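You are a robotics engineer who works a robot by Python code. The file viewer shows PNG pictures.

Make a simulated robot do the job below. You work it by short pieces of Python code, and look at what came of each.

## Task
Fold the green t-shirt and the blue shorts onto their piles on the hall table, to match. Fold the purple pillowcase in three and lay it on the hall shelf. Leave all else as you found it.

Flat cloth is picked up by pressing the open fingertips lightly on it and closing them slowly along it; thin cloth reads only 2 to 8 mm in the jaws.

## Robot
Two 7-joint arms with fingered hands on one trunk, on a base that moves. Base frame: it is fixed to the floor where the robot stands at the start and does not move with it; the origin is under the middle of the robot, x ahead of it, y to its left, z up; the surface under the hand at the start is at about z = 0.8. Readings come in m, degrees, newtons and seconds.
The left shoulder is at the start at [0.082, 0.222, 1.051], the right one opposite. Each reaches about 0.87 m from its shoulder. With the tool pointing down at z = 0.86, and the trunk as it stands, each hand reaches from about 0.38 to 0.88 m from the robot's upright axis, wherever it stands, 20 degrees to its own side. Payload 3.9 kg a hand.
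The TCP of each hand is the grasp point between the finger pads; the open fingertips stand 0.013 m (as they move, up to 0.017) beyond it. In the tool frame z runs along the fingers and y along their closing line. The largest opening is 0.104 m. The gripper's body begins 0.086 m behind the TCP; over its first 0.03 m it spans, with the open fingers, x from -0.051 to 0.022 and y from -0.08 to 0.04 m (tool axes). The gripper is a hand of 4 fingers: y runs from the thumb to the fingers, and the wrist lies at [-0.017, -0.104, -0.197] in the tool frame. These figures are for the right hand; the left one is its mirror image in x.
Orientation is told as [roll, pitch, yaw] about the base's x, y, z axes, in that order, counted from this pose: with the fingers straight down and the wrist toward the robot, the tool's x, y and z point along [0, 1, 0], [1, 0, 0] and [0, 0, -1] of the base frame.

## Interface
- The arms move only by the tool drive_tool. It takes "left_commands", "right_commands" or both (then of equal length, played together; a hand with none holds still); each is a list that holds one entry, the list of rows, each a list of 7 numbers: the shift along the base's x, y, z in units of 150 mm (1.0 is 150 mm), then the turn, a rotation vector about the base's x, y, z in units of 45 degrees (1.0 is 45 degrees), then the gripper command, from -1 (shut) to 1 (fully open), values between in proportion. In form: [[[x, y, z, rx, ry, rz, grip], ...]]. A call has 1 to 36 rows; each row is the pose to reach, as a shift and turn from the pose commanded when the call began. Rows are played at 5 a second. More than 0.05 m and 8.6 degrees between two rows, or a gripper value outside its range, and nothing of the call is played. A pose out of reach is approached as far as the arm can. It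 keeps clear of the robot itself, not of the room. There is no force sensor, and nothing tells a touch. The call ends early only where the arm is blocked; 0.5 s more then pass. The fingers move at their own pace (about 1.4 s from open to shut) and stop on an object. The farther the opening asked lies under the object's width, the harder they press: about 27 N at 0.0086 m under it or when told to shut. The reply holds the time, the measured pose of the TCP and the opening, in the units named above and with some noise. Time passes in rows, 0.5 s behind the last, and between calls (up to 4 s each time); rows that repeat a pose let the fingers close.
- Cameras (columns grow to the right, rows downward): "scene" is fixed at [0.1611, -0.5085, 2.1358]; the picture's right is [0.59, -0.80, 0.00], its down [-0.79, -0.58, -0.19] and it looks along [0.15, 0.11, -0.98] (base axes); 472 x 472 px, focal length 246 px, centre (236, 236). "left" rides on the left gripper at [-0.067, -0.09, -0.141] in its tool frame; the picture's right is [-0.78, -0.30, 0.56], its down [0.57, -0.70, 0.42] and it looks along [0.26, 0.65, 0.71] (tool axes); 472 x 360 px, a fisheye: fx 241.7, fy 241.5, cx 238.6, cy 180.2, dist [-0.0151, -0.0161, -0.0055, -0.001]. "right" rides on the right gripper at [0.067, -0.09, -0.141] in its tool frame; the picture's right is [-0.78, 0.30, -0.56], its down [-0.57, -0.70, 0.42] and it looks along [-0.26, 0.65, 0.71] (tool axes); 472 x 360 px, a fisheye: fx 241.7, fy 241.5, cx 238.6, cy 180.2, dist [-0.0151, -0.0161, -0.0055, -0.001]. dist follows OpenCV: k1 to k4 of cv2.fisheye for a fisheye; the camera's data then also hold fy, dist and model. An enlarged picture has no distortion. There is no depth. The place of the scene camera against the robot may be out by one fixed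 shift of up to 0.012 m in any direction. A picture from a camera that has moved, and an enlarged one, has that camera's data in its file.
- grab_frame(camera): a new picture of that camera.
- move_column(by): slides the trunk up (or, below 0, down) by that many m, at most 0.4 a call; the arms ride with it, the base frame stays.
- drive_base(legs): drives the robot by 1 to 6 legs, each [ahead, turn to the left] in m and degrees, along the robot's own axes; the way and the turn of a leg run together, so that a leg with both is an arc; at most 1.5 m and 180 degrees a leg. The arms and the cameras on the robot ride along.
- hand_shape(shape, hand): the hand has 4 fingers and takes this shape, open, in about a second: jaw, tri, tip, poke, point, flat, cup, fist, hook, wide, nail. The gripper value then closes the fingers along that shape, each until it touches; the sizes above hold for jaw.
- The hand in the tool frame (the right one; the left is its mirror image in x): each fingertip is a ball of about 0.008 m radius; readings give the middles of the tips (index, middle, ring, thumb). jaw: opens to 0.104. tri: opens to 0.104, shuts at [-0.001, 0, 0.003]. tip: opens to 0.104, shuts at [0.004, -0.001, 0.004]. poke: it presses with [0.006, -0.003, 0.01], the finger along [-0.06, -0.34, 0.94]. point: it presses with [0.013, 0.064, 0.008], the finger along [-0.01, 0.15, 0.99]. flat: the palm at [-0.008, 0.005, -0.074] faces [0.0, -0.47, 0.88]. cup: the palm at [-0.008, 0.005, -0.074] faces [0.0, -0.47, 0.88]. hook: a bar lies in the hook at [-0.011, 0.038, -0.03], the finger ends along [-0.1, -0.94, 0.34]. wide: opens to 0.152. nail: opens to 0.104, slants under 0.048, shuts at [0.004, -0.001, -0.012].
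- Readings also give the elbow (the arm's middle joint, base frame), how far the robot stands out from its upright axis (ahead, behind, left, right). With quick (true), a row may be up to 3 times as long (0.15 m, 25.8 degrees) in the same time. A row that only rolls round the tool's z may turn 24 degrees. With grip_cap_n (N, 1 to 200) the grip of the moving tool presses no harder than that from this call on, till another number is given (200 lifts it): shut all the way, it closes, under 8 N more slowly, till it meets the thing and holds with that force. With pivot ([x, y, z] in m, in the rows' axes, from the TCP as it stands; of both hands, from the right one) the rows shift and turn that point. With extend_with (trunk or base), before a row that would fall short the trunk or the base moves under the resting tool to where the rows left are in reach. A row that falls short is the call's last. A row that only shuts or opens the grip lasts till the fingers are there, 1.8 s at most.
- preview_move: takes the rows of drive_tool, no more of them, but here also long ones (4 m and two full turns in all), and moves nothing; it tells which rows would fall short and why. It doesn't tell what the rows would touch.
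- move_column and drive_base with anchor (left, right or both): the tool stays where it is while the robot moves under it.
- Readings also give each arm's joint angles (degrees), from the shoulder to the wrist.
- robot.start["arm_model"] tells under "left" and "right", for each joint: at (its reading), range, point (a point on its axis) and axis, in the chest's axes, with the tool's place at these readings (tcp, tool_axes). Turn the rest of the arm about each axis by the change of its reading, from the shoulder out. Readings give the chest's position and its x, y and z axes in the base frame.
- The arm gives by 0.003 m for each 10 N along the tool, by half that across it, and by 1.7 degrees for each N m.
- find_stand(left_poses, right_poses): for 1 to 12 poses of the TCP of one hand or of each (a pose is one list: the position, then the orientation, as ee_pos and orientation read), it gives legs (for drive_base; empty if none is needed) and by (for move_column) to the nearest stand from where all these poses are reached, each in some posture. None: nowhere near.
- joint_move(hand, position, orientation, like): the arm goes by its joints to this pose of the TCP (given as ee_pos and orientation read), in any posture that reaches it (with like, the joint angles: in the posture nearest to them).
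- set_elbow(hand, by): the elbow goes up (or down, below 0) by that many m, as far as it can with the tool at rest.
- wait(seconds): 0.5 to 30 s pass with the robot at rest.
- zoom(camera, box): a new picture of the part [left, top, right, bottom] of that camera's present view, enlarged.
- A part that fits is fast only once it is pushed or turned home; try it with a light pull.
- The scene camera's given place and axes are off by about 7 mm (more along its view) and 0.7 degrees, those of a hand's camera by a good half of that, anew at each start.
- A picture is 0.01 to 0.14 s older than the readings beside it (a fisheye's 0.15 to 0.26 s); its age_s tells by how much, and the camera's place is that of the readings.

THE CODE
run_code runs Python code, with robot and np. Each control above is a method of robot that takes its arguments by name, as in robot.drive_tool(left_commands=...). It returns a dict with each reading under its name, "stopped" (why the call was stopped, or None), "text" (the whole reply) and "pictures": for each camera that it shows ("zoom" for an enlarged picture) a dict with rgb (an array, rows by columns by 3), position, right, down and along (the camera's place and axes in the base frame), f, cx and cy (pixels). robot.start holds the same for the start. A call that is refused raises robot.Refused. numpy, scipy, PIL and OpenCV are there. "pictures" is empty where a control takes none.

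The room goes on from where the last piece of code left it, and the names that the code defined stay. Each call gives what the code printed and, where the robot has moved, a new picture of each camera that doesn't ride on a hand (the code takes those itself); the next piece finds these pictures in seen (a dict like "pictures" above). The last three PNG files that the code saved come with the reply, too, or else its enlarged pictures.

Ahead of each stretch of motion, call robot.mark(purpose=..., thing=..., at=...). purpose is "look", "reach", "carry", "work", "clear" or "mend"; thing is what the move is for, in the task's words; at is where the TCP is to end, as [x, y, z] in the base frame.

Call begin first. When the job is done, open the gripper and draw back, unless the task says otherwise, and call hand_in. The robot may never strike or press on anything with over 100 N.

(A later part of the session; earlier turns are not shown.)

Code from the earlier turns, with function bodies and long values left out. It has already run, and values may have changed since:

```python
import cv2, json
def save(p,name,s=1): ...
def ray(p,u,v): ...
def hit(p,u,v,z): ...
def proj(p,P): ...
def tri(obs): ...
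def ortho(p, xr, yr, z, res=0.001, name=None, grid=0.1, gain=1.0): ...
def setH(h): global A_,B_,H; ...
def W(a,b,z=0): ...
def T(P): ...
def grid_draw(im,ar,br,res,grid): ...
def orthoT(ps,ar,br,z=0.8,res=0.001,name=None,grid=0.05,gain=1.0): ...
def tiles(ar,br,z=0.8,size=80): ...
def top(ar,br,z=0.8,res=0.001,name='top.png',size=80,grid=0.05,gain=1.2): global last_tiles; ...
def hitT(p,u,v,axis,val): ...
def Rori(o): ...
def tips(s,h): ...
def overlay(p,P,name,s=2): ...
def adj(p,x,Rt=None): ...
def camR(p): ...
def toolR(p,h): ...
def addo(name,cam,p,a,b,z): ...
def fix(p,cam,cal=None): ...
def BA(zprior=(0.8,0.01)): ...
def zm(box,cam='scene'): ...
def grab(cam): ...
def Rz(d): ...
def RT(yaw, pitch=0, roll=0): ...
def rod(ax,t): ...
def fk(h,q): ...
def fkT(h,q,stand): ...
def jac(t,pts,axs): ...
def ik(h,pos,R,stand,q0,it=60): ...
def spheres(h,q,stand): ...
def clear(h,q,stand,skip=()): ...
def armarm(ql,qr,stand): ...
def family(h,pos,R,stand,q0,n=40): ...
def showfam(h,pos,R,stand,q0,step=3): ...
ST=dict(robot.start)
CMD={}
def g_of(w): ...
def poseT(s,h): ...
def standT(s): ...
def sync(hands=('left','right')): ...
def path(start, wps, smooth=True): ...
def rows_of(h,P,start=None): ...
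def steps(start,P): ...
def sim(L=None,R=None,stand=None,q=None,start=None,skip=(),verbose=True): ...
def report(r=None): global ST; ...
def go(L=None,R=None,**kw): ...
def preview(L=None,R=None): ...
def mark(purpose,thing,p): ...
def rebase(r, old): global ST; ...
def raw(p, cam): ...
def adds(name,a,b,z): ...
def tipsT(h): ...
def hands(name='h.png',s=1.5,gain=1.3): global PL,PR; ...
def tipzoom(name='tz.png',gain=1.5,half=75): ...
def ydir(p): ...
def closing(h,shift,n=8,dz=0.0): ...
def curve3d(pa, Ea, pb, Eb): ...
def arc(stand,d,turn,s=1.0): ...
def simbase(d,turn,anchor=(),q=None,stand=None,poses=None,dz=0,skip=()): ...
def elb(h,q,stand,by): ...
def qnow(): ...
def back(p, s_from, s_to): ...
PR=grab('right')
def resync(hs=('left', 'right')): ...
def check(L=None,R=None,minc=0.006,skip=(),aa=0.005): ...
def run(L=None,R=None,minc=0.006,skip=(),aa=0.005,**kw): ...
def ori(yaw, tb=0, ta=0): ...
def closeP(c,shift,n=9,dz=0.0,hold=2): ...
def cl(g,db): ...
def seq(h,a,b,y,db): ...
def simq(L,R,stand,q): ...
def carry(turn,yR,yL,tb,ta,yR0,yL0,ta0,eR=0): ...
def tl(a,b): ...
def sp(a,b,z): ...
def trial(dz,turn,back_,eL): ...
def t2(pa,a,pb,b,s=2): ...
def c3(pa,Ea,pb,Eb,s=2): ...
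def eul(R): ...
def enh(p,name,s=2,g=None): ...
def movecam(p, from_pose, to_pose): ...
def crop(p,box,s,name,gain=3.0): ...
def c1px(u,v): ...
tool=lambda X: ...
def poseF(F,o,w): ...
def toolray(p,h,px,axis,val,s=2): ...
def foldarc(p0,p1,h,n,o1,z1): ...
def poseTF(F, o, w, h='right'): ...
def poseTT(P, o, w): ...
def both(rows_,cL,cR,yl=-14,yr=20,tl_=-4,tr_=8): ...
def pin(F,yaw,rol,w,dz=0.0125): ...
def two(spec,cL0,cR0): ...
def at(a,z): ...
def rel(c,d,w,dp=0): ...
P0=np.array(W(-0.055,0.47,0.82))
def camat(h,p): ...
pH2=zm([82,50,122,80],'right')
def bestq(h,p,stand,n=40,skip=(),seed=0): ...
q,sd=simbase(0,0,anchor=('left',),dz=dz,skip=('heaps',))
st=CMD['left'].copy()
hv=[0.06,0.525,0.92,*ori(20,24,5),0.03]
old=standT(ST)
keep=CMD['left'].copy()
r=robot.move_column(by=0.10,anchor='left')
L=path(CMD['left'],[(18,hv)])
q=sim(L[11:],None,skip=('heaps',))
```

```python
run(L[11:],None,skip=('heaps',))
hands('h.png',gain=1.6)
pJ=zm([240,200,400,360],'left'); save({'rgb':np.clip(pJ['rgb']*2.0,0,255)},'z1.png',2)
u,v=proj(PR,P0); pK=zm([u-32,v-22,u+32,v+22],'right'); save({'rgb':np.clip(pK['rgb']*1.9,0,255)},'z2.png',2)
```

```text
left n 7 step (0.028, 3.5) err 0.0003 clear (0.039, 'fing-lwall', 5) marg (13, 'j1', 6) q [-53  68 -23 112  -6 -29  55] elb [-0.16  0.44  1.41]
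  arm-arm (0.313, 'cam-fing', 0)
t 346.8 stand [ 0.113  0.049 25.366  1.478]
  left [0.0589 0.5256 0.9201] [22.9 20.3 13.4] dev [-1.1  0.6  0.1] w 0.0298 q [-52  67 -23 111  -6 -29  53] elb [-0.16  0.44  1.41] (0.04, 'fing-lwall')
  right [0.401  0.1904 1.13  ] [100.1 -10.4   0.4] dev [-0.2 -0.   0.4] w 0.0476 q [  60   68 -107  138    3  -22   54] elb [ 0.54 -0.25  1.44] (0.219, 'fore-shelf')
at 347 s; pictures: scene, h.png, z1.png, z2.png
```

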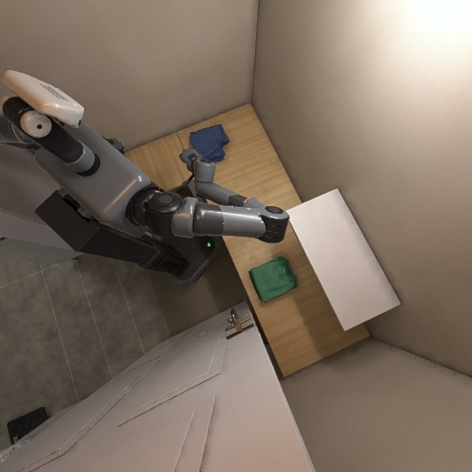

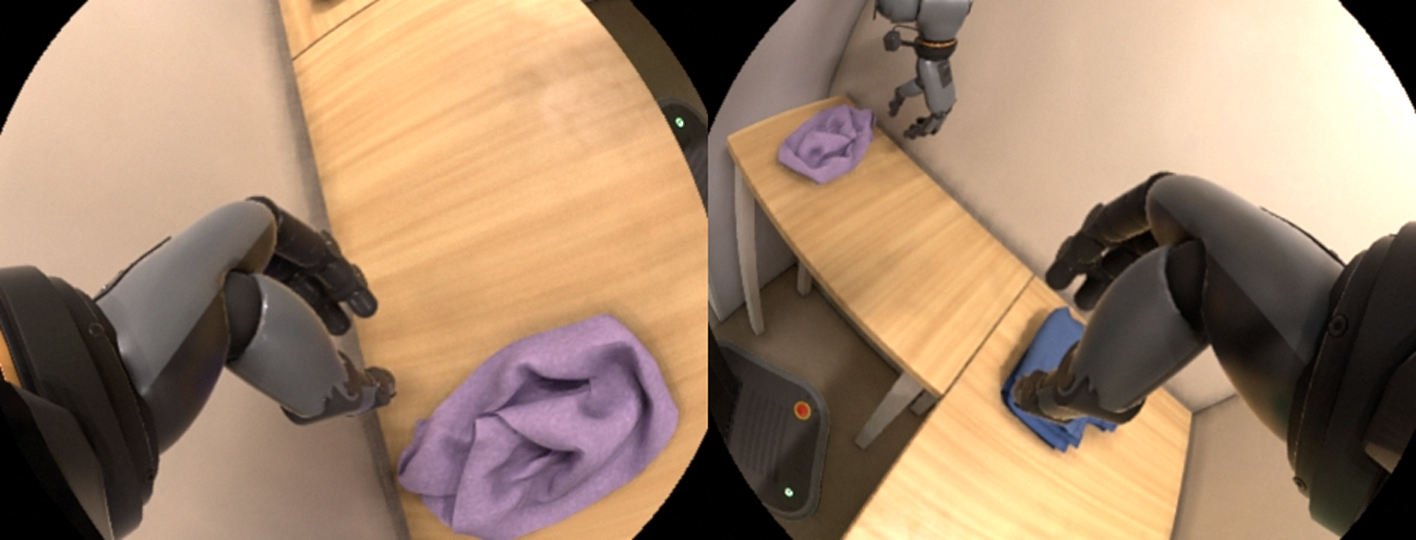

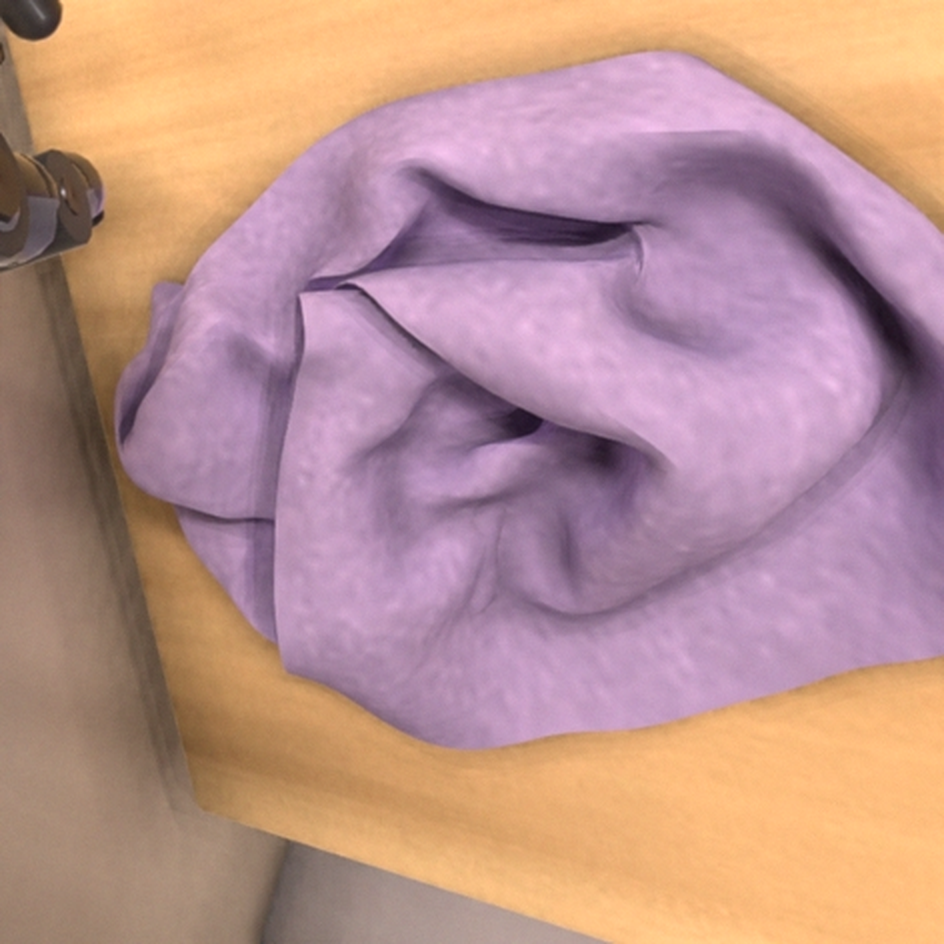

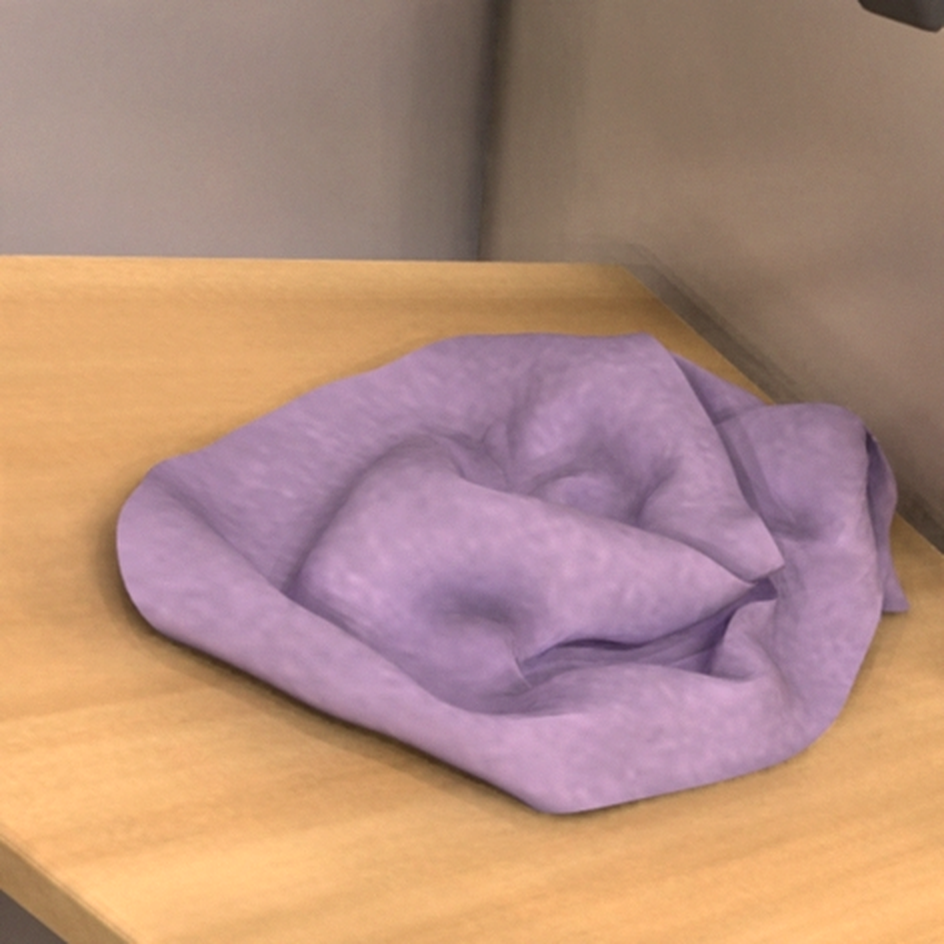

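```python
pJ2=zm([298,255,348,305],'left'); save({'rgb':np.clip(pJ2['rgb']*2.0,0,255)},'z1.png',2)
pK2=zm([82,78,108,102],'right'); save({'rgb':np.clip(pK2['rgb']*1.9,0,255)},'z2.png',2)
pJ3=zm([262,268,312,318],'left'); save({'rgb':np.clip(pJ3['rgb']*2.0,0,255)},'z3.png',2)
for nm,a,b in[('corner',(300,293),(783,565)),('flute',(355,286),(753,583)),('edge end',(286,668),(650,335)),('wall tip',(155,284),(908,610)),('front',(665,52),(555,812)),('crease',(637,228),(523,680))]:
    print(nm,t2(pJ,a,pK,b))
```

```text
corner (array([-0.014,  0.504,  0.838]), 0.0008)
flute (array([-0.013,  0.49 ,  0.835]), 0.0023)
edge end (array([-0.106,  0.535,  0.849]), 0.0015)
wall tip (array([-0.02 ,  0.572,  0.799]), 0.001)
front (array([0.026, 0.4  , 0.798]), 0.0018)
crease (array([-0.014,  0.421,  0.808]), 0.0005)
at 347 s; pictures: z1.png, z2.png, z3.png
```

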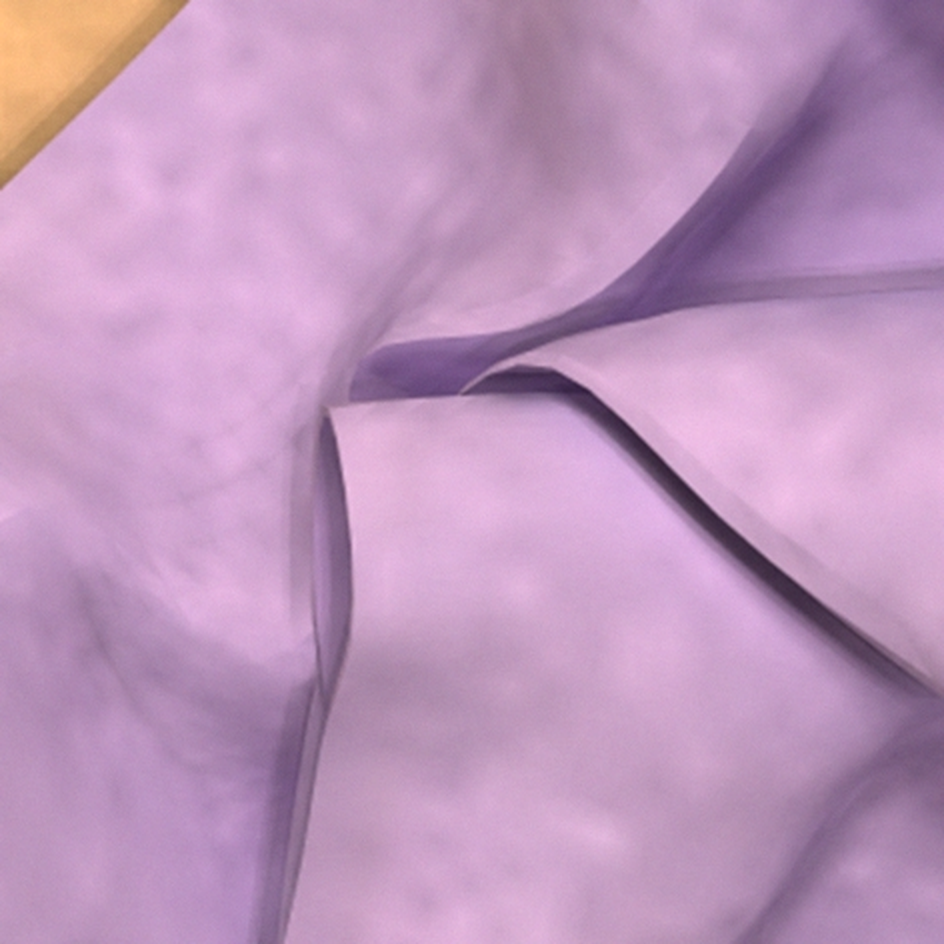

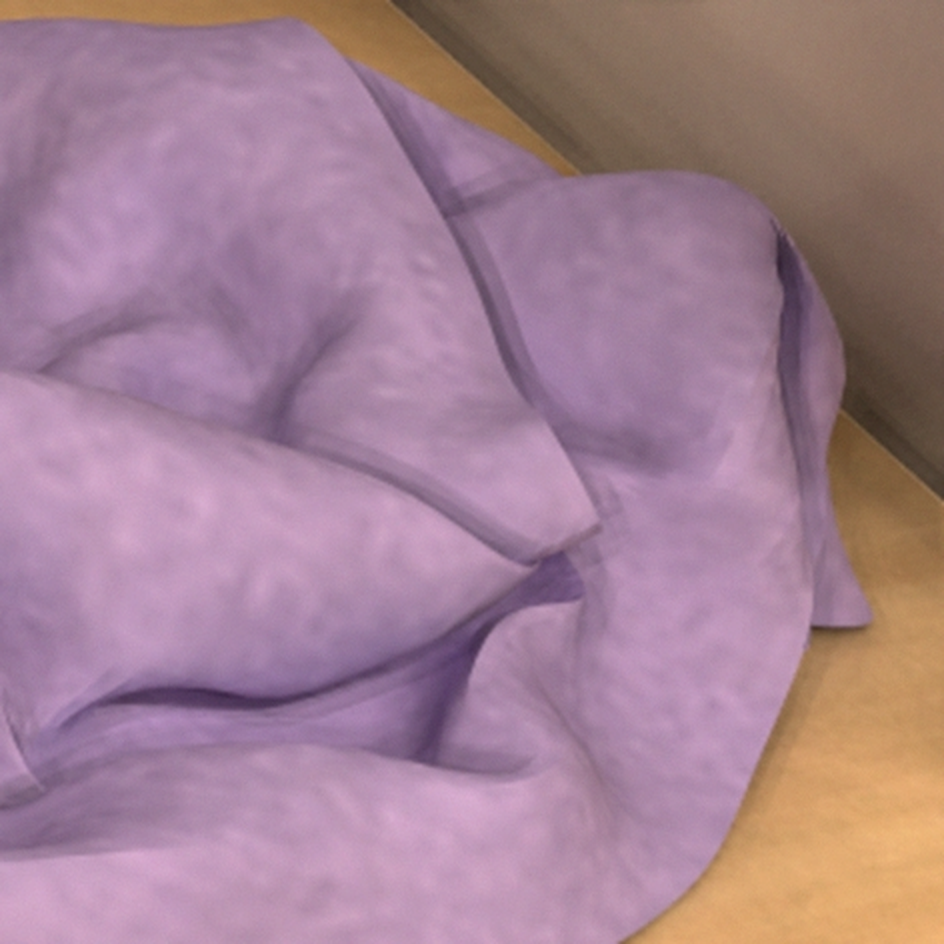

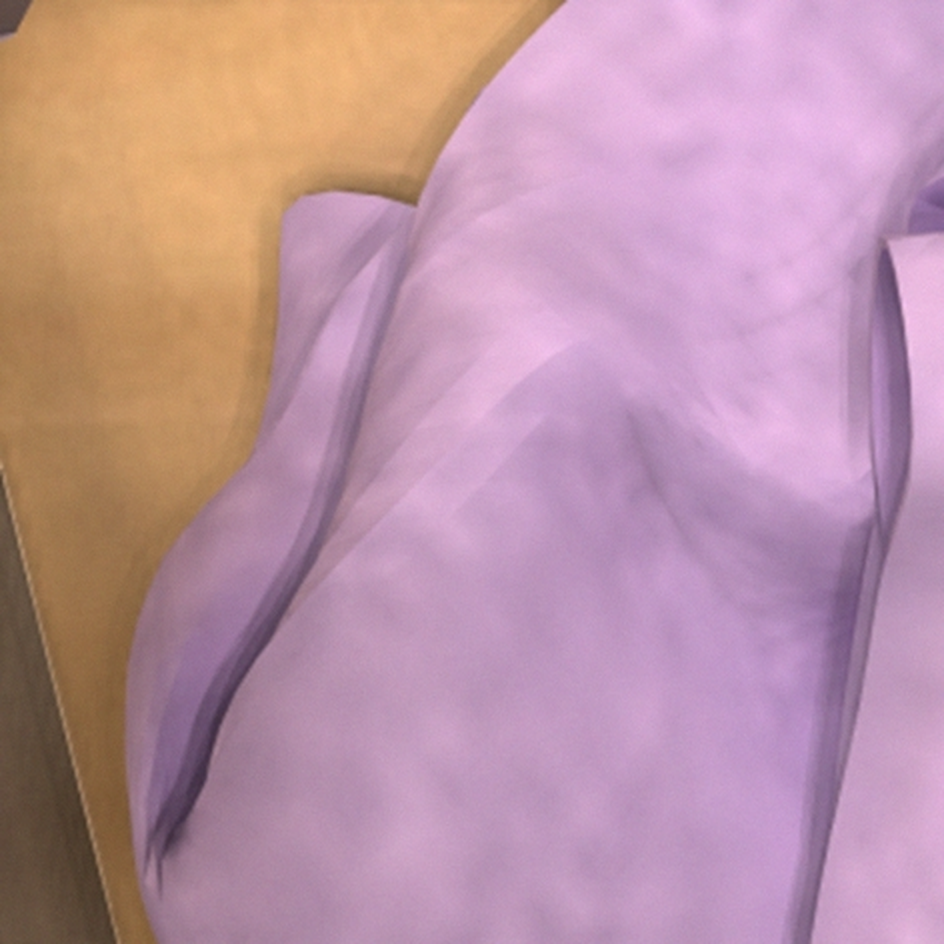

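```python
def sweep(ps,ar,br,zs,res=0.001,sig=4):
    best=None
    for z in zs:
        G_=[]
        for p in ps:
            g=orthoT([p],ar,br,z=z,res=res,name=None,grid=0).astype(np.float32).mean(2); m=g>0
            g=cv2.GaussianBlur(g,(0,0),0.8); g=g-cv2.GaussianBlur(g,(0,0),3.5); G_.append(g*cv2.erode(m.astype(np.uint8),np.ones((7,7))))
        sc=0;k=0
        for i in range(len(ps)):
            for j in range(i):
                B=lambda x: cv2.GaussianBlur(x,(0,0),sig)
                sc=sc+B(G_[i]*G_[j])/np.sqrt(B(G_[i]**2)*B(G_[j]**2)+1e-3); k+=1
        sc=sc/k
        if best is None: best=sc; Z=np.full(sc.shape,z)
        else: Z[sc>best]=z; best=np.maximum(best,sc)
    return Z,best
pK3=zm([74,70,116,108],'right'); pJ4=zm([268,245,358,335],'left')
ar,br=(-0.075,0.035),(0.445,0.565)
Z,sc=sweep([pH2,pK3,pJ4],ar,br,np.arange(0.80,0.862,0.0015))
aa=np.arange(ar[1],ar[0],-0.001); bb=np.arange(br[1],br[0],-0.001)
print('      ',' '.join('%4d'%round(b*1000) for b in bb[5::8]))
for i in range(5,len(aa),8): print('%6.3f'%aa[i],' '.join(('%4d'%round((Z[i,j]-0.8)*1000) if sc[i,j]>0.4 else '   .') for j in range(5,len(bb),8)))
orthoT([pJ4],ar,br,z=0.835,res=0.00015,name='z3.png',grid=0.02,gain=2.0)
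```

```text
560  552  544  536  528  520  512  504  496  488  480  472  464  456  448
 0.030    .    .    .    .    .    .    .    .    .    .    .    .    .    .    .
 0.022    .    .    .    .    .    .    .    .    .    .    .    .    .    .    .
 0.014    .    .    .    .    .    .    .    .    .    .    .    .    .    .    .
 0.006    .    .    .    .    .    .    .   15    .    .    .   34   37    .    .
-0.002    .    6    .    .    .   10   12    .    .   24   27   31   34    .    .
-0.010    0    .   25   33    6    7   28   33   21   24   25   28   33    .    .
-0.018   28    .    .   37   42    .    .   33   21   24   24   10   10    .   46
-0.026    .    .   30   33   34    .    .    .   39    .   19   12   10    .   18
-0.034    .   22   27   30   31    .    .    .   40   49   52   57    6    7    9
-0.042   24   19   22   27    .    .    .   19   39   40   45   45    1    4    .
-0.050    .   16   55    .    .    .    .   36   37   37   40    .    .    3    .
-0.058    .    .    .    .    .    .   30   34   36   33    .    .    .    .    .
-0.066    .    .   46    .    .   24   27   31   16   19    .    .   51    .    .
-0.074   55   45   45    .    .    .    7   39   15   18   39   57    .    .    .
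at 347 s; pictures: z3.png
```

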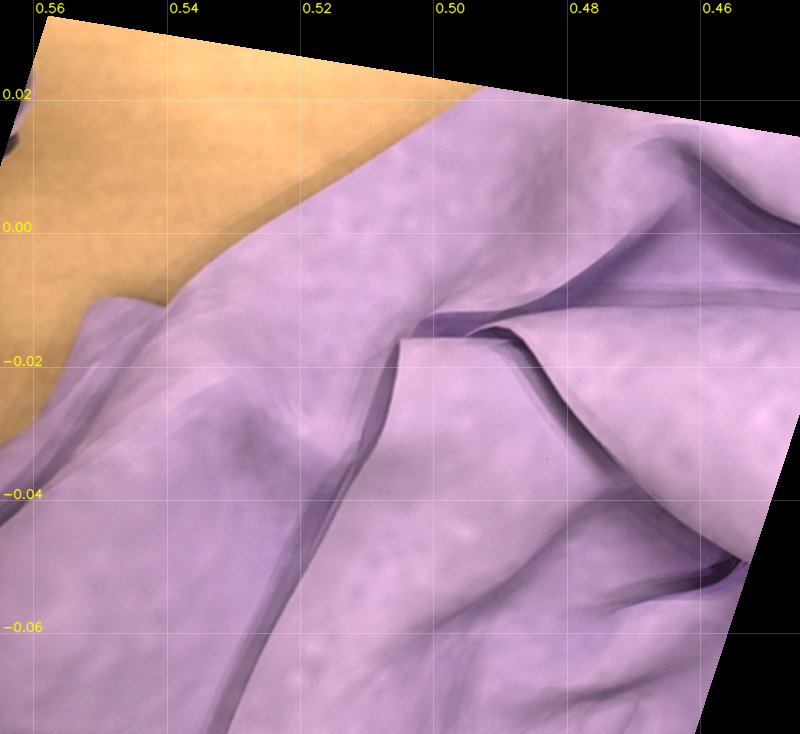

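```python
Th=np.array([-0.041,0.493,0.8425]); o=[55,25,0]; w0=0.026
g=poseTT(Th,o,w0); Rm=RT(*o); print(np.round(g,3),[np.round(g[:3]+Rm@[x,w0/2+0.008,z],3) for x,z in((-0.009,0.004),(0.011,0.004),(0.033,0))])
L=path(CMD['left'],[(9,g+[0,0,0.04,0,0,0,0]),(4,g)])
L1=np.vstack([poseTT(Th+[0,0,-0.002*s],[55,25-3*s,0],w0*(1-s)) for s in np.linspace(0,1,9)[1:]]); L1=np.vstack([L1,L1[-1],L1[-1]])
q=sim(np.vstack([L,L1]),None,skip=('heaps','side')); preview(np.vstack([L,L1]),None)
```

```text
[-2.90e-02  5.10e-01  8.36e-01  5.50e+01  2.50e+01  0.00e+00  2.60e-02] [array([-0.012,  0.519,  0.824]), array([-0.028,  0.53 ,  0.824]), array([-0.045,  0.544,  0.827])]
  left n 23 step (0.016, 6.5) err 0.0003 clear (0.029, 'upper-rwall', 7) marg (8, 'j1', 5) q [-54  50 -19  92   7 -15  63] elb [-0.18  0.37  1.36]
  arm-arm (0.332, 'upper-upper', 0)
every row is in reach
left fingertips at the last pose, as now bent (base frame): [[0.234, 0.453, 0.829], [0.226, 0.472, 0.828], [0.219, 0.49, 0.832], [0.192, 0.443, 0.847]]
at 347 s; pictures: scene
```

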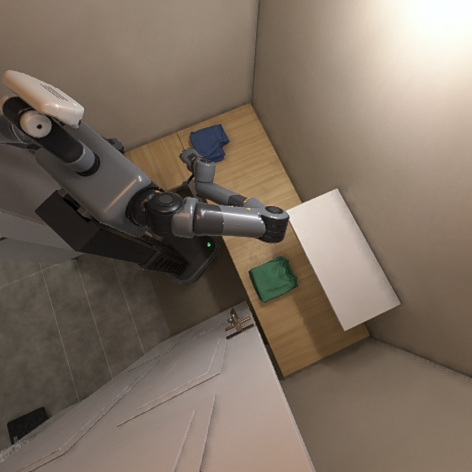

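```python
mark('reach','purple pillowcase',g)
run(L,None,skip=('heaps','side'))
pJ=zm([190,160,340,310],'left'); save({'rgb':np.clip(pJ['rgb']*2.0,0,255)},'z1.png',2)
pK2=zm([80,72,116,108],'right'); save({'rgb':np.clip(pK2['rgb']*1.9,0,255)},'z2.png',2)
print(tipsT('left'))
```

```text
left n 13 step (0.016, 6.5) err 0.0003 clear (0.029, 'upper-rwall', 7) marg (8, 'j1', 5) q [-50  56 -24  91  14 -17  63] elb [-0.17  0.4   1.37]
  arm-arm (0.332, 'upper-upper', 0)
t 349.7 stand [ 0.114  0.049 25.366  1.478]
  left [-0.0289  0.5097  0.837 ] [54.7 24.8 -0.1] dev [0.4 0.  0.7] w 0.0264 q [-49  55 -24  90  14 -17  62] elb [-0.17  0.39  1.36] (0.037, 'fing-lwall')
  right [0.4012 0.1904 1.13  ] [100.1 -10.4   0.4] dev [-0.1 -0.   0.4] w 0.0476 q [  60   68 -107  138    3  -22   54] elb [ 0.54 -0.25  1.44] (0.219, 'fore-shelf')
[[-0.0119  0.5184  0.8246]
 [-0.028   0.5303  0.825 ]
 [-0.0433  0.5433  0.8278]
 [-0.0415  0.4917  0.8438]]
at 350 s; pictures: scene, z1.png, z2.png
```

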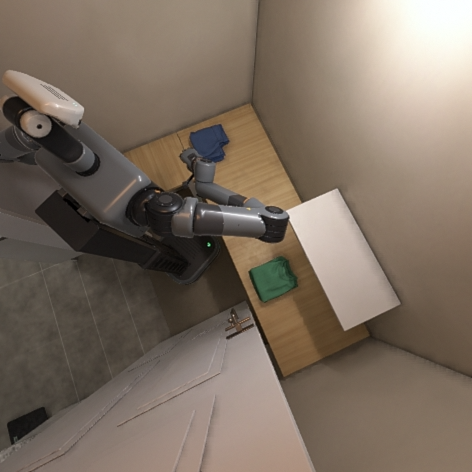

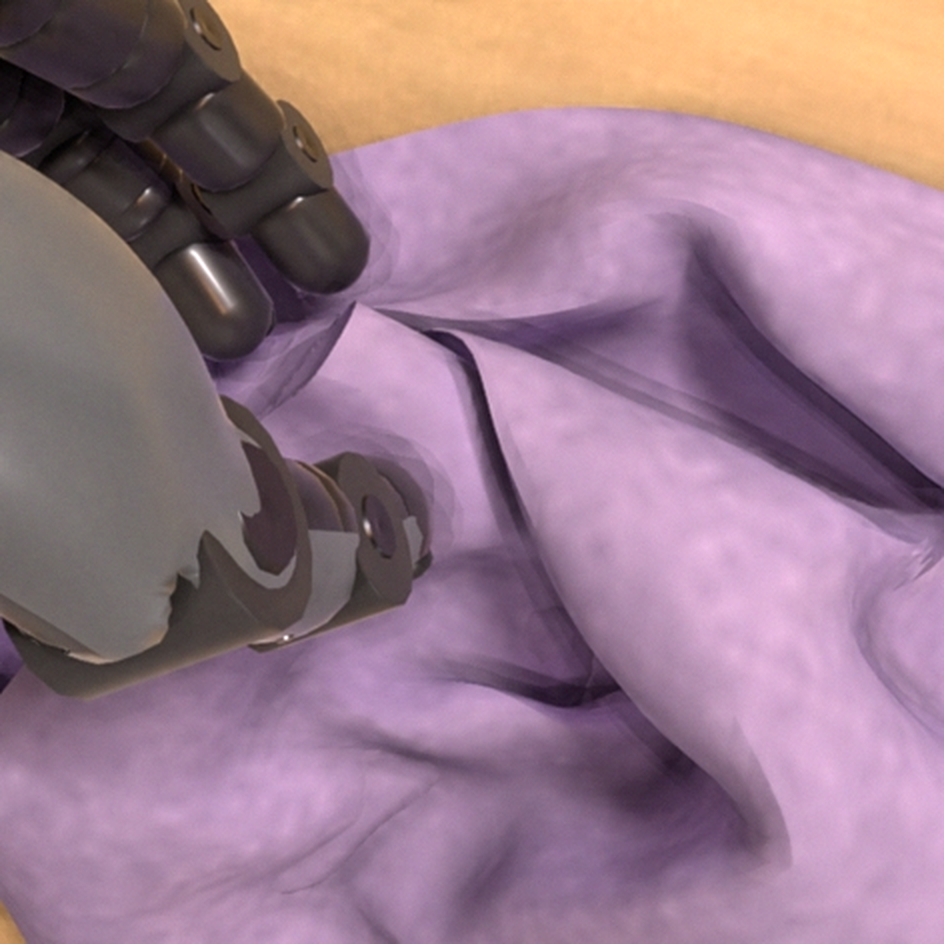

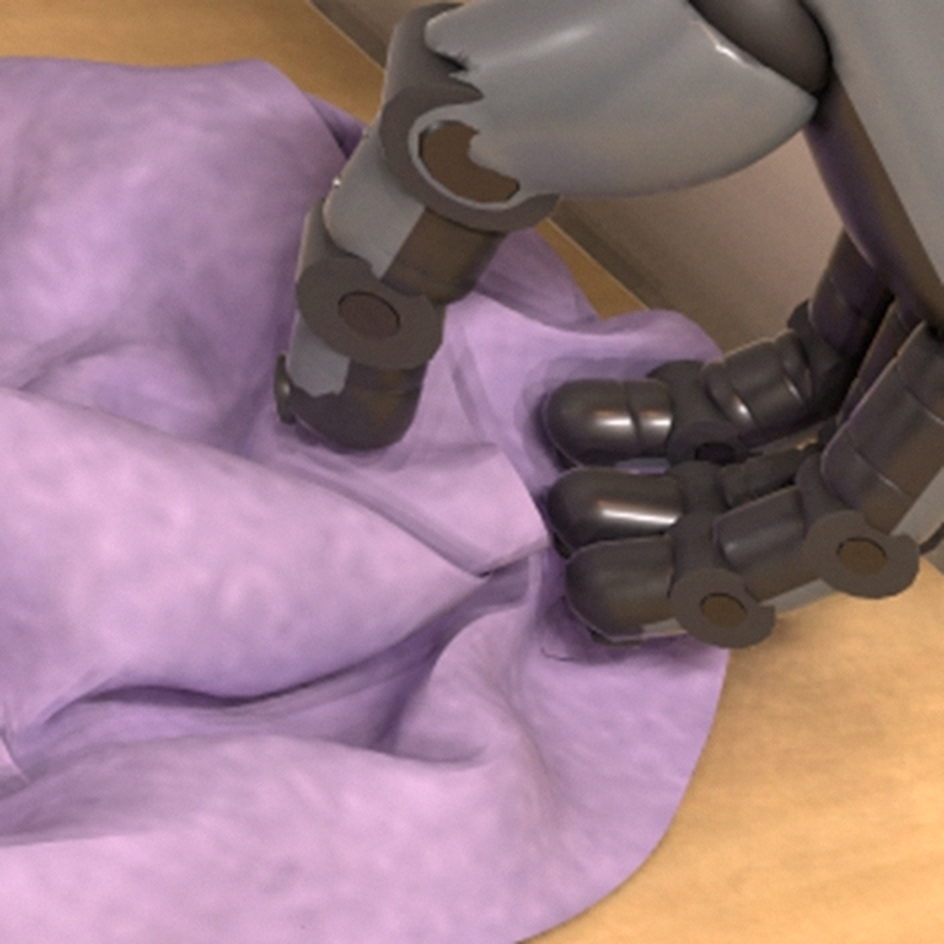

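```python
print('corner',t2(pJ,(357,302),pK2,(548,545)),'top edge',t2(pJ,(300,385),pK2,(497,447)))
for X in tipsT('left'): print(np.round(2*np.array(proj(pJ,np.array(W(*X))))),np.round(2*np.array(proj(pK2,np.array(W(*X))))))
print('index',t2(pJ,(325,248),pK2,(615,590)),'middle',t2(pJ,(228,315),pK2,(592,510)))
```

```text
corner (array([-0.015,  0.505,  0.835]), 0.0016) top edge (array([-0.028,  0.505,  0.844]), 0.0013)
[304. 234.] [613. 592.]
[203. 302.] [596. 512.]
[ 95. 360.] [592. 425.]
[347. 515.] [341. 389.]
index (array([-0.011,  0.515,  0.827]), 0.0019) middle (array([-0.026,  0.525,  0.828]), 0.0015)
at 350 s; pictures: none, as the robot has not moved
```

```python
L1=np.vstack([poseTT(Th+[0,0,-0.003*min(1,2*s)],[55,25+4*min(1,2*s),0],w0*(1-s)) for s in np.linspace(0,1,9)[1:]]); L1=np.vstack([L1,L1[-1],L1[-1]])
L2=path(L1[-1],[(6,[0.01,0.495,0.89,50,22,0,0])])
mark('reach','purple pillowcase',L1[-1])
run(np.vstack([L1,L2]),None,skip=('heaps','side'),grip_cap_n=22)
hands('h.png',gain=1.6)
pK2=zm([62,52,132,122],'right'); save({'rgb':np.clip(pK2['rgb']*1.9,0,255)},'z2.png',2)
```

```text
left n 16 step (0.017, 2.1) err 0.0002 clear (0.024, 'upper-rwall', 15) marg (8, 'j1', 14) q [-58  58 -17 106   7 -22  64] elb [-0.19  0.39  1.4 ]
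  arm-arm (0.332, 'upper-upper', 0)
t 353.2 stand [ 0.113  0.05  25.366  1.482]
  left [0.0105 0.4952 0.8914] [49.8 21.9 -0.1] dev [0.5 0.2 1.4] w 0.0034 q [-57  57 -18 104   6 -22  65] elb [-0.18  0.39  1.4 ] (0.025, 'upper-rwall')
  right [0.4011 0.1906 1.13  ] [100.1 -10.4   0.4] dev [-0.1  0.2  0.4] w 0.0476 q [  60   68 -107  138    3  -22   54] elb [ 0.54 -0.25  1.44] (0.221, 'fore-shelf')
at 355 s; pictures: scene, h.png, z2.png
```

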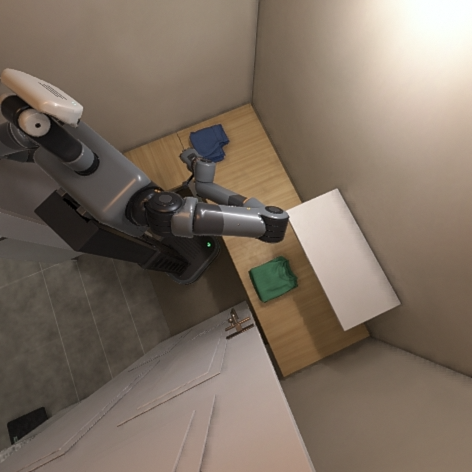

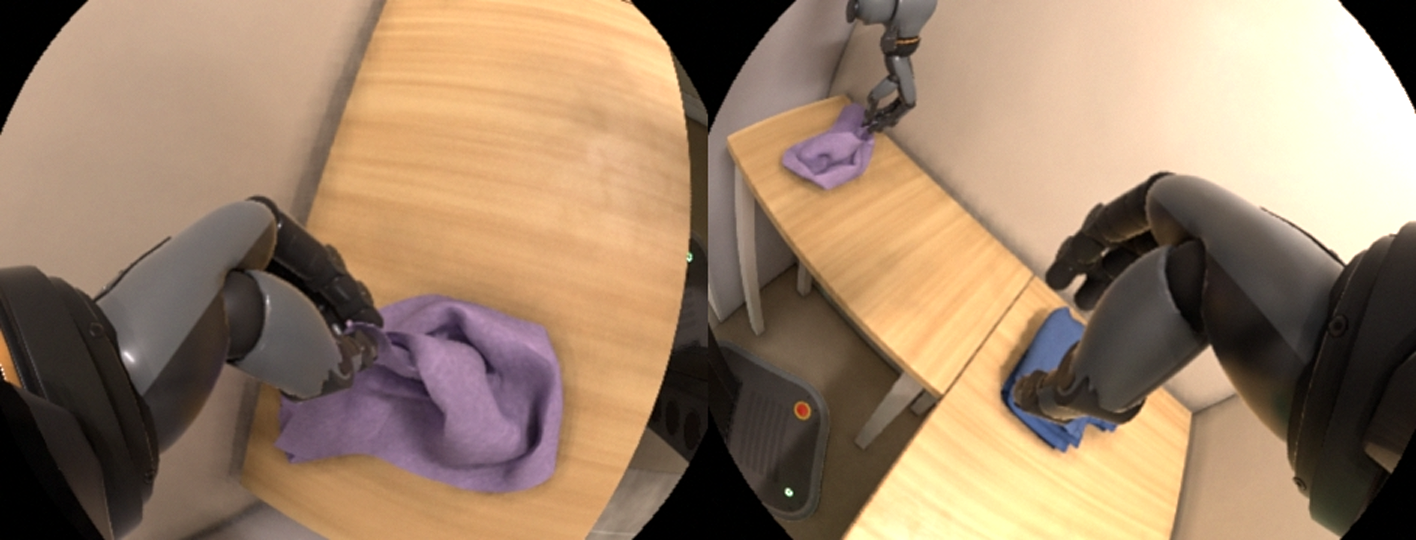

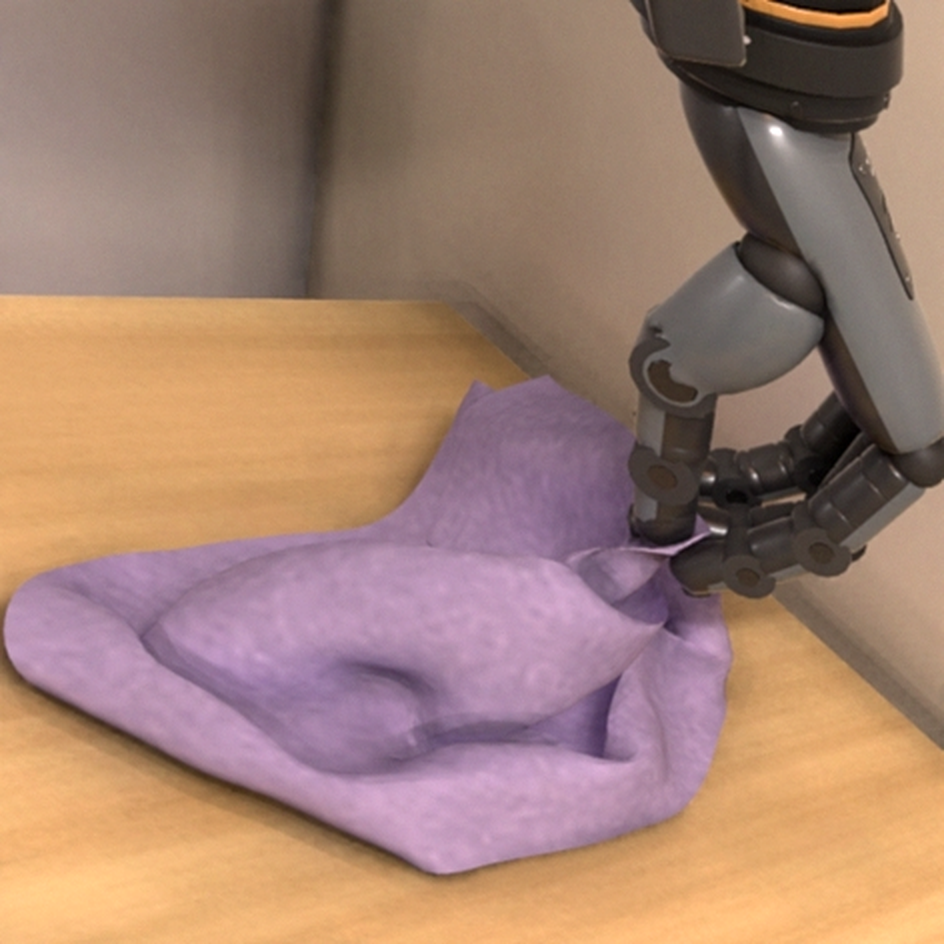

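```python
resync(('right',))
L=path(CMD['left'],[(8,[0.20,0.47,0.99,30,12,0,0]),(9,[0.42,0.37,1.19,0,4,0,0]),(8,[0.52,0.23,1.36,-30,-4,-4,0]),(6,[0.57,0.14,1.42,-48,-8,-8,0])])
R=path(CMD['right'],[(18,[0.50,-0.13,1.10,75,-22,6,0.06]),(13,[0.50,-0.13,1.10,75,-22,6,0.06])])
q=sim(L,R,skip=('heaps',)); preview(L,R)
```

```text
left n 31 step (0.038, 4.2) err 0.0003 clear (0.025, 'upper-rwall', 0) marg (3, 'j4', 12) q [  50   -4  -19  114   52 -109    3] elb [0.32 0.32 1.31]
  right n 31 step (0.028, 2.2) err 0.0003 clear (0.031, 'upper-door', 15) marg (3, 'j1', 13) q [-63  77   2 114 -15  39  52] elb [ 0.26 -0.42  1.47]
  arm-arm (0.306, 'cam-upper', 27)
every row is in reach
left fingertips at the last pose, as now bent (base frame): [[0.559, -0.169, 1.419], [0.577, -0.163, 1.417], [0.595, -0.155, 1.417], [0.566, -0.154, 1.42]]
right fingertips at the last pose, as now bent (base frame): [[0.386, -0.329, 1.109], [0.402, -0.342, 1.107], [0.417, -0.357, 1.109], [0.35, -0.379, 1.084]]
at 358 s; pictures: scene
```

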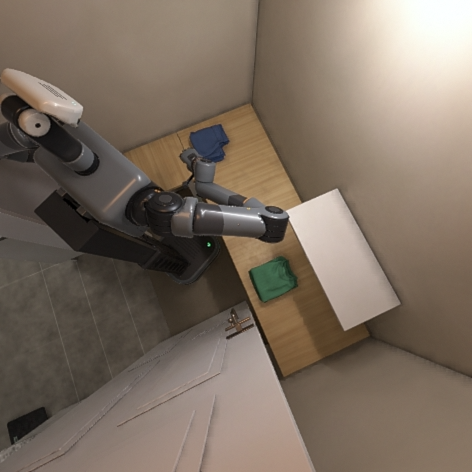

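```python
s0=standT(ST)
for d,turn in[(-0.08,-18)]:
    q,sd=simbase(d,turn,skip=('heaps',))
    st={h:back(CMD[h],sd,s0) for h in CMD}; print(st)
    for by in(0,-0.1):
        q2=dict(q); q2['right']=elb('right',q['right'],sd,by) if by else q['right']
        L=path(st['left'],[(8,[0.26,0.45,0.99,15,10,0,0]),(9,[0.45,0.35,1.19,-10,2,0,0]),(8,[0.53,0.22,1.36,-35,-6,-4,0]),(6,[0.57,0.14,1.42,-48,-10,-8,0])])
        R=path(st['right'],[(18,[0.52,-0.09,1.08,65,-20,4,0.06]),(13,[0.52,-0.09,1.08,65,-20,4,0.06])])
        qq=sim(L,R,stand=sd,q=q2,start=st,skip=('heaps',))
```

```text
base -> [0.036 0.028 7.366 1.482] err 0.0000 {'left': (0.028, 'upper-rwall', np.float64(0.07)), 'right': (0.063, 'upper-door', np.float64(1.0)), 'aa': (0.332, 'upper-upper')}
    left [-57  57 -18 104   6 -22  65] elb [-0.14  0.44  1.4 ] tcp [0.076 0.483 0.887]
    right [  60   68 -107  138    3  -22   54] elb [ 0.35 -0.38  1.44] tcp [0.353 0.073 1.126]
{'left': array([ 0.07609769,  0.48245685,  0.89      , 32.        , 22.        ,
        0.        ,  0.        ]), 'right': array([ 3.54032043e-01,  7.20812839e-02,  1.13000000e+00,  8.20000000e+01,
       -1.00000000e+01,  0.00000000e+00,  5.00000000e-02])}
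  left n 31 step (0.035, 3.6) err 0.0003 clear (0.018, 'upper-lwall', 18) marg (4, 'j4', 17) q [ 57  59 -32 118  89 -68  12] elb [0.27 0.48 1.44]
  right n 31 step (0.02, 1.6) err 0.0003 clear (0.006, 'upper-door', 14) marg (6, 'j4', 0) q [ 32  80 -79 109   6  15  52] elb [ 0.27 -0.44  1.43]
  arm-arm (0.332, 'upper-upper', 0)
  left n 31 step (0.035, 3.6) err 0.0003 clear (0.018, 'upper-lwall', 18) marg (4, 'j4', 17) q [ 57  59 -32 118  89 -68  12] elb [0.27 0.48 1.44]
  right n 31 step (0.02, 1.6) err 0.0003 clear (0.01, 'upper-door', 11) marg (3, 'j4', 0) q [ 44  82 -92 114  30  13  31] elb [ 0.28 -0.44  1.45]
  arm-arm (0.332, 'upper-upper', 26)
at 358 s; pictures: none, as the robot has not moved
```

```python
sd=arc(s0,-0.08,-18)
for tgt in([0.56,-0.06,1.04,40,-25,0,0.06],[0.58,-0.04,1.02,30,-20,0,0.06]):
    pR=back(tgt,s0,sd); pLm=back([0.40,0.38,1.12,-10,4,0,0],s0,sd); print(np.round(pR,2),np.round(pLm,2))
    L=path(CMD['left'],[(8,[0.18,0.48,0.97,30,12,0,0]),(8,pLm)]); R=path(CMD['right'],[(16,pR)])
    q=sim(L,R,skip=('heaps',))
    for by in(0,-0.1):
        q2=dict(q); q2['right']=elb('right',q['right'],s0,by) if by else q['right']
        q2,_=simbase(-0.08,-18,q=q2,skip=('heaps',))
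    st={'left':back(pLm,sd,s0),'right':np.array(tgt)}
    L2=path(st['left'],[(8,[0.51,0.24,1.32,-45,-4,-4,0]),(8,[0.56,0.14,1.42,-80,-8,-8,0])])
    q3=sim(L2,None,q=q2,stand=sd,start=st,skip=('heaps',))
```

```text
[  0.64   0.13   1.04  58.   -25.     0.     0.06] [0.35 0.5  1.12 8.   4.   0.   0.  ]
  left n 16 step (0.038, 3.9) err 0.0003 clear (0.025, 'upper-rwall', 0) marg (8, 'j4', 13) q [-22  92 -19 136  33 -35  49] elb [-0.06  0.54  1.48]
  right n 16 step (0.024, 4.2) err 0.0001 clear (0.095, 'upper-knob', 14) marg (6, 'j4', 0) q [  1  54 -46 102 -29  -8  73] elb [ 0.39 -0.31  1.29]
  arm-arm (0.332, 'upper-upper', 0)
 base -> [0.036 0.028 7.366 1.482] err 0.0000 {'left': (0.022, 'upper-lwall', np.float64(0.6)), 'right': (0.023, 'upper-knob', np.float64(0.6)), 'aa': (0.336, 'upper-upper')}
    left [-22  92 -19 136  33 -35  49] elb [0.03 0.54 1.48] tcp [0.4  0.38 1.12]
    right [  1  54 -46 102 -29  -8  73] elb [ 0.19 -0.4   1.29] tcp [ 0.56 -0.06  1.04]
 base -> [0.036 0.028 7.366 1.482] err 0.0000 {'left': (0.022, 'upper-lwall', np.float64(0.6)), 'right': (0.116, 'fing-shelf', np.float64(1.0)), 'aa': (0.335, 'upper-upper')}
    left [-22  92 -19 136  33 -35  49] elb [0.03 0.54 1.48] tcp [0.4  0.38 1.12]
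    right [-15   0  -5 113  38 -48 -45] elb [ 0.08 -0.19  1.19] tcp [ 0.56 -0.06  1.04]
  left n 16 step (0.045, 6.0) err 0.0003 clear (0.019, 'upper-lwall', 4) marg (3, 'j4', 3) q [ 65  51 -32  99 112 -83 -24] elb [0.31 0.45 1.45]
  arm-arm (0.326, 'fing-wrist', 12)
[  0.65   0.15   1.02  48.   -20.     0.     0.06] [0.35 0.5  1.12 8.   4.   0.   0.  ]
  left n 16 step (0.038, 3.9) err 0.0003 clear (0.025, 'upper-rwall', 0) marg (8, 'j4', 13) q [-22  92 -19 136  33 -35  49] elb [-0.06  0.54  1.48]
  right n 16 step (0.026, 4.9) err 0.0003 clear (0.139, 'upper-bolt', 11) marg (6, 'j4', 0) q [ 15  54 -61  99 -29 -25  86] elb [ 0.44 -0.28  1.3 ]
  arm-arm (0.332, 'upper-upper', 0)
 base -> [0.036 0.028 7.366 1.482] err 0.0000 {'left': (0.022, 'upper-lwall', np.float64(0.6)), 'right': (0.021, 'upper-knob', np.float64(0.87)), 'aa': (0.336, 'upper-upper')}
    left [-22  92 -19 136  33 -35  49] elb [0.03 0.54 1.48] tcp [0.4  0.38 1.12]
    right [ 15  54 -61  99 -29 -25  86] elb [ 0.24 -0.39  1.3 ] tcp [ 0.58 -0.04  1.02]
 base -> [0.036 0.028 7.366 1.482] err 0.0000 {'left': (0.022, 'upper-lwall', np.float64(0.6)), 'right': (0.122, 'hand-shelf', np.float64(1.0)), 'aa': (0.336, 'upper-upper')}
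    left [-22  92 -19 136  33 -35  49] elb [0.03 0.54 1.48] tcp [0.4  0.38 1.12]
    right [ -9  16 -24 105   9 -33   3] elb [ 0.12 -0.26  1.2 ] tcp [ 0.58 -0.04  1.02]
  left n 16 step (0.045, 6.0) err 0.0003 clear (0.019, 'upper-lwall', 4) marg (3, 'j4', 3) q [ 65  51 -32  99 112 -83 -24] elb [0.31 0.45 1.45]
  arm-arm (0.316, 'fing-wrist', 7)
at 358 s; pictures: none, as the robot has not moved
```

```python
tgt=[0.57,-0.07,1.02,35,-22,0,0.06]; pR=back(tgt,s0,sd)
L=path(CMD['left'],[(16,[0.30,0.46,0.94,10,6,0,0])]); R=path(CMD['right'],[(16,pR)])
q=sim(L,R,skip=('heaps',))
q2=dict(q); q2['right']=elb('right',q['right'],s0,-0.08)
q2,_=simbase(-0.08,-18,q=q2,skip=('heaps',))
st={'left':back(L[-1],sd,s0),'right':np.array(tgt)}; print(np.round(st['left'],2))
for yl in(-70,-100):
    L2=path(st['left'],[(7,[0.50,0.20,1.07,-25,2,0,0]),(7,[0.58,0.15,1.28,(yl-25)/2,-4,-4,0]),(7,[0.58,0.15,1.43,yl,-8,-8,0])])
    q3=sim(L2,None,q=q2,stand=sd,start=st,skip=('heaps',))
```

```text
left n 16 step (0.028, 4.0) err 0.0003 clear (0.025, 'upper-rwall', 0) marg (9, 'j1', 0) q [-20  62 -39 114   6 -31  46] elb [-0.08  0.48  1.33]
  right n 16 step (0.026, 4.5) err 0.0001 clear (0.107, 'upper-knob', 13) marg (6, 'j4', 0) q [  5  54 -50  99 -31 -13  78] elb [ 0.4  -0.3   1.29]
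  arm-arm (0.332, 'upper-upper', 0)
 base -> [0.036 0.028 7.366 1.482] err 0.0000 {'left': (0.075, 'upper-lwall', np.float64(1.0)), 'right': (0.111, 'hand-shelf', np.float64(0.87)), 'aa': (0.336, 'upper-upper')}
    left [-20  62 -39 114   6 -31  46] elb [-0.02  0.49  1.33] tcp [0.341 0.36  0.94 ]
    right [-12  24 -22 108  25 -30  -9] elb [ 0.11 -0.29  1.21] tcp [ 0.57 -0.07  1.02]
[ 0.34  0.36  0.94 -8.    6.    0.    0.  ]
  left n 21 step (0.05, 4.5) err 0.0002 clear (0.074, 'upper-lwall', 1) marg (23, 'j4', 8) q [ 62  49 -28 100 104 -83 -15] elb [0.31 0.45 1.44]
  arm-arm (0.197, 'fing-fing', 8)
  left n 21 step (0.05, 7.3) err 0.0002 clear (0.075, 'upper-lwall', 0) marg (14, 'j6', 20) q [  73   40  -33   79  117 -101  -44] elb [0.35 0.4  1.47]
  arm-arm (0.196, 'fing-fing', 8)
at 358 s; pictures: none, as the robot has not moved
```

```python
mark('carry','purple pillowcase',[0.58,0.15,1.43])
run(L,R,skip=('heaps',))
r=robot.set_elbow(hand='right',by=-0.08); report(r)
q2,_=simbase(-0.08,-18,skip=('heaps',))
hands('h.png',gain=1.5)
```

```text
left n 16 step (0.028, 4.0) err 0.0003 clear (0.025, 'upper-rwall', 0) marg (9, 'j1', 0) q [-20  62 -39 114   6 -31  46] elb [-0.08  0.48  1.33]
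  right n 16 step (0.026, 4.5) err 0.0001 clear (0.107, 'upper-knob', 13) marg (6, 'j4', 0) q [  5  54 -50  99 -31 -13  78] elb [ 0.4  -0.3   1.29]
  arm-arm (0.332, 'upper-upper', 0)
t 361.4 stand [ 0.112  0.05  25.366  1.48 ]
  left [0.2988 0.4586 0.9401] [ 9.9  5.9 -0.1] dev [-1.2 -1.4  0.1] w 0.0024 q [-21  61 -39 114   5 -31  46] elb [-0.08  0.47  1.33] (0.094, 'upper-lwall')
  right [0.6488 0.1209 1.0208] [ 53.3 -22.4   0.1] dev [-1.6 -1.3  0.8] w 0.059 q [  2  52 -47  99 -28 -12  73] elb [ 0.39 -0.31  1.28] (0.103, 'upper-knob')
t 363.3 stand [ 0.112  0.051 25.366  1.482]
  left [0.2976 0.4615 0.9393] [10.1  5.8 -0.1] dev [-2.4  1.5 -0.7] w 0.0024 q [-21  61 -39 113   5 -31  46] elb [-0.08  0.48  1.33] (0.093, 'upper-lwall')
  right [0.6495 0.122  1.0201] [ 53.1 -22.5   0.5] dev [-1.  -0.2  0.1] w 0.059 q [-12  22 -20 108  28 -30 -13] elb [ 0.28 -0.23  1.21] (0.138, 'wrist-shelf')
 base -> [0.036 0.029 7.366 1.482] err 0.0000 {'left': (0.076, 'upper-lwall', np.float64(0.93)), 'right': (0.114, 'hand-shelf', np.float64(0.87)), 'aa': (0.336, 'upper-upper')}
    left [-21  61 -39 113   5 -31  46] elb [-0.02  0.49  1.33] tcp [0.339 0.362 0.936]
    right [-12  22 -20 108  28 -30 -13] elb [ 0.11 -0.29  1.21] tcp [ 0.569 -0.069  1.016]
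at 364 s; pictures: scene, h.png
```

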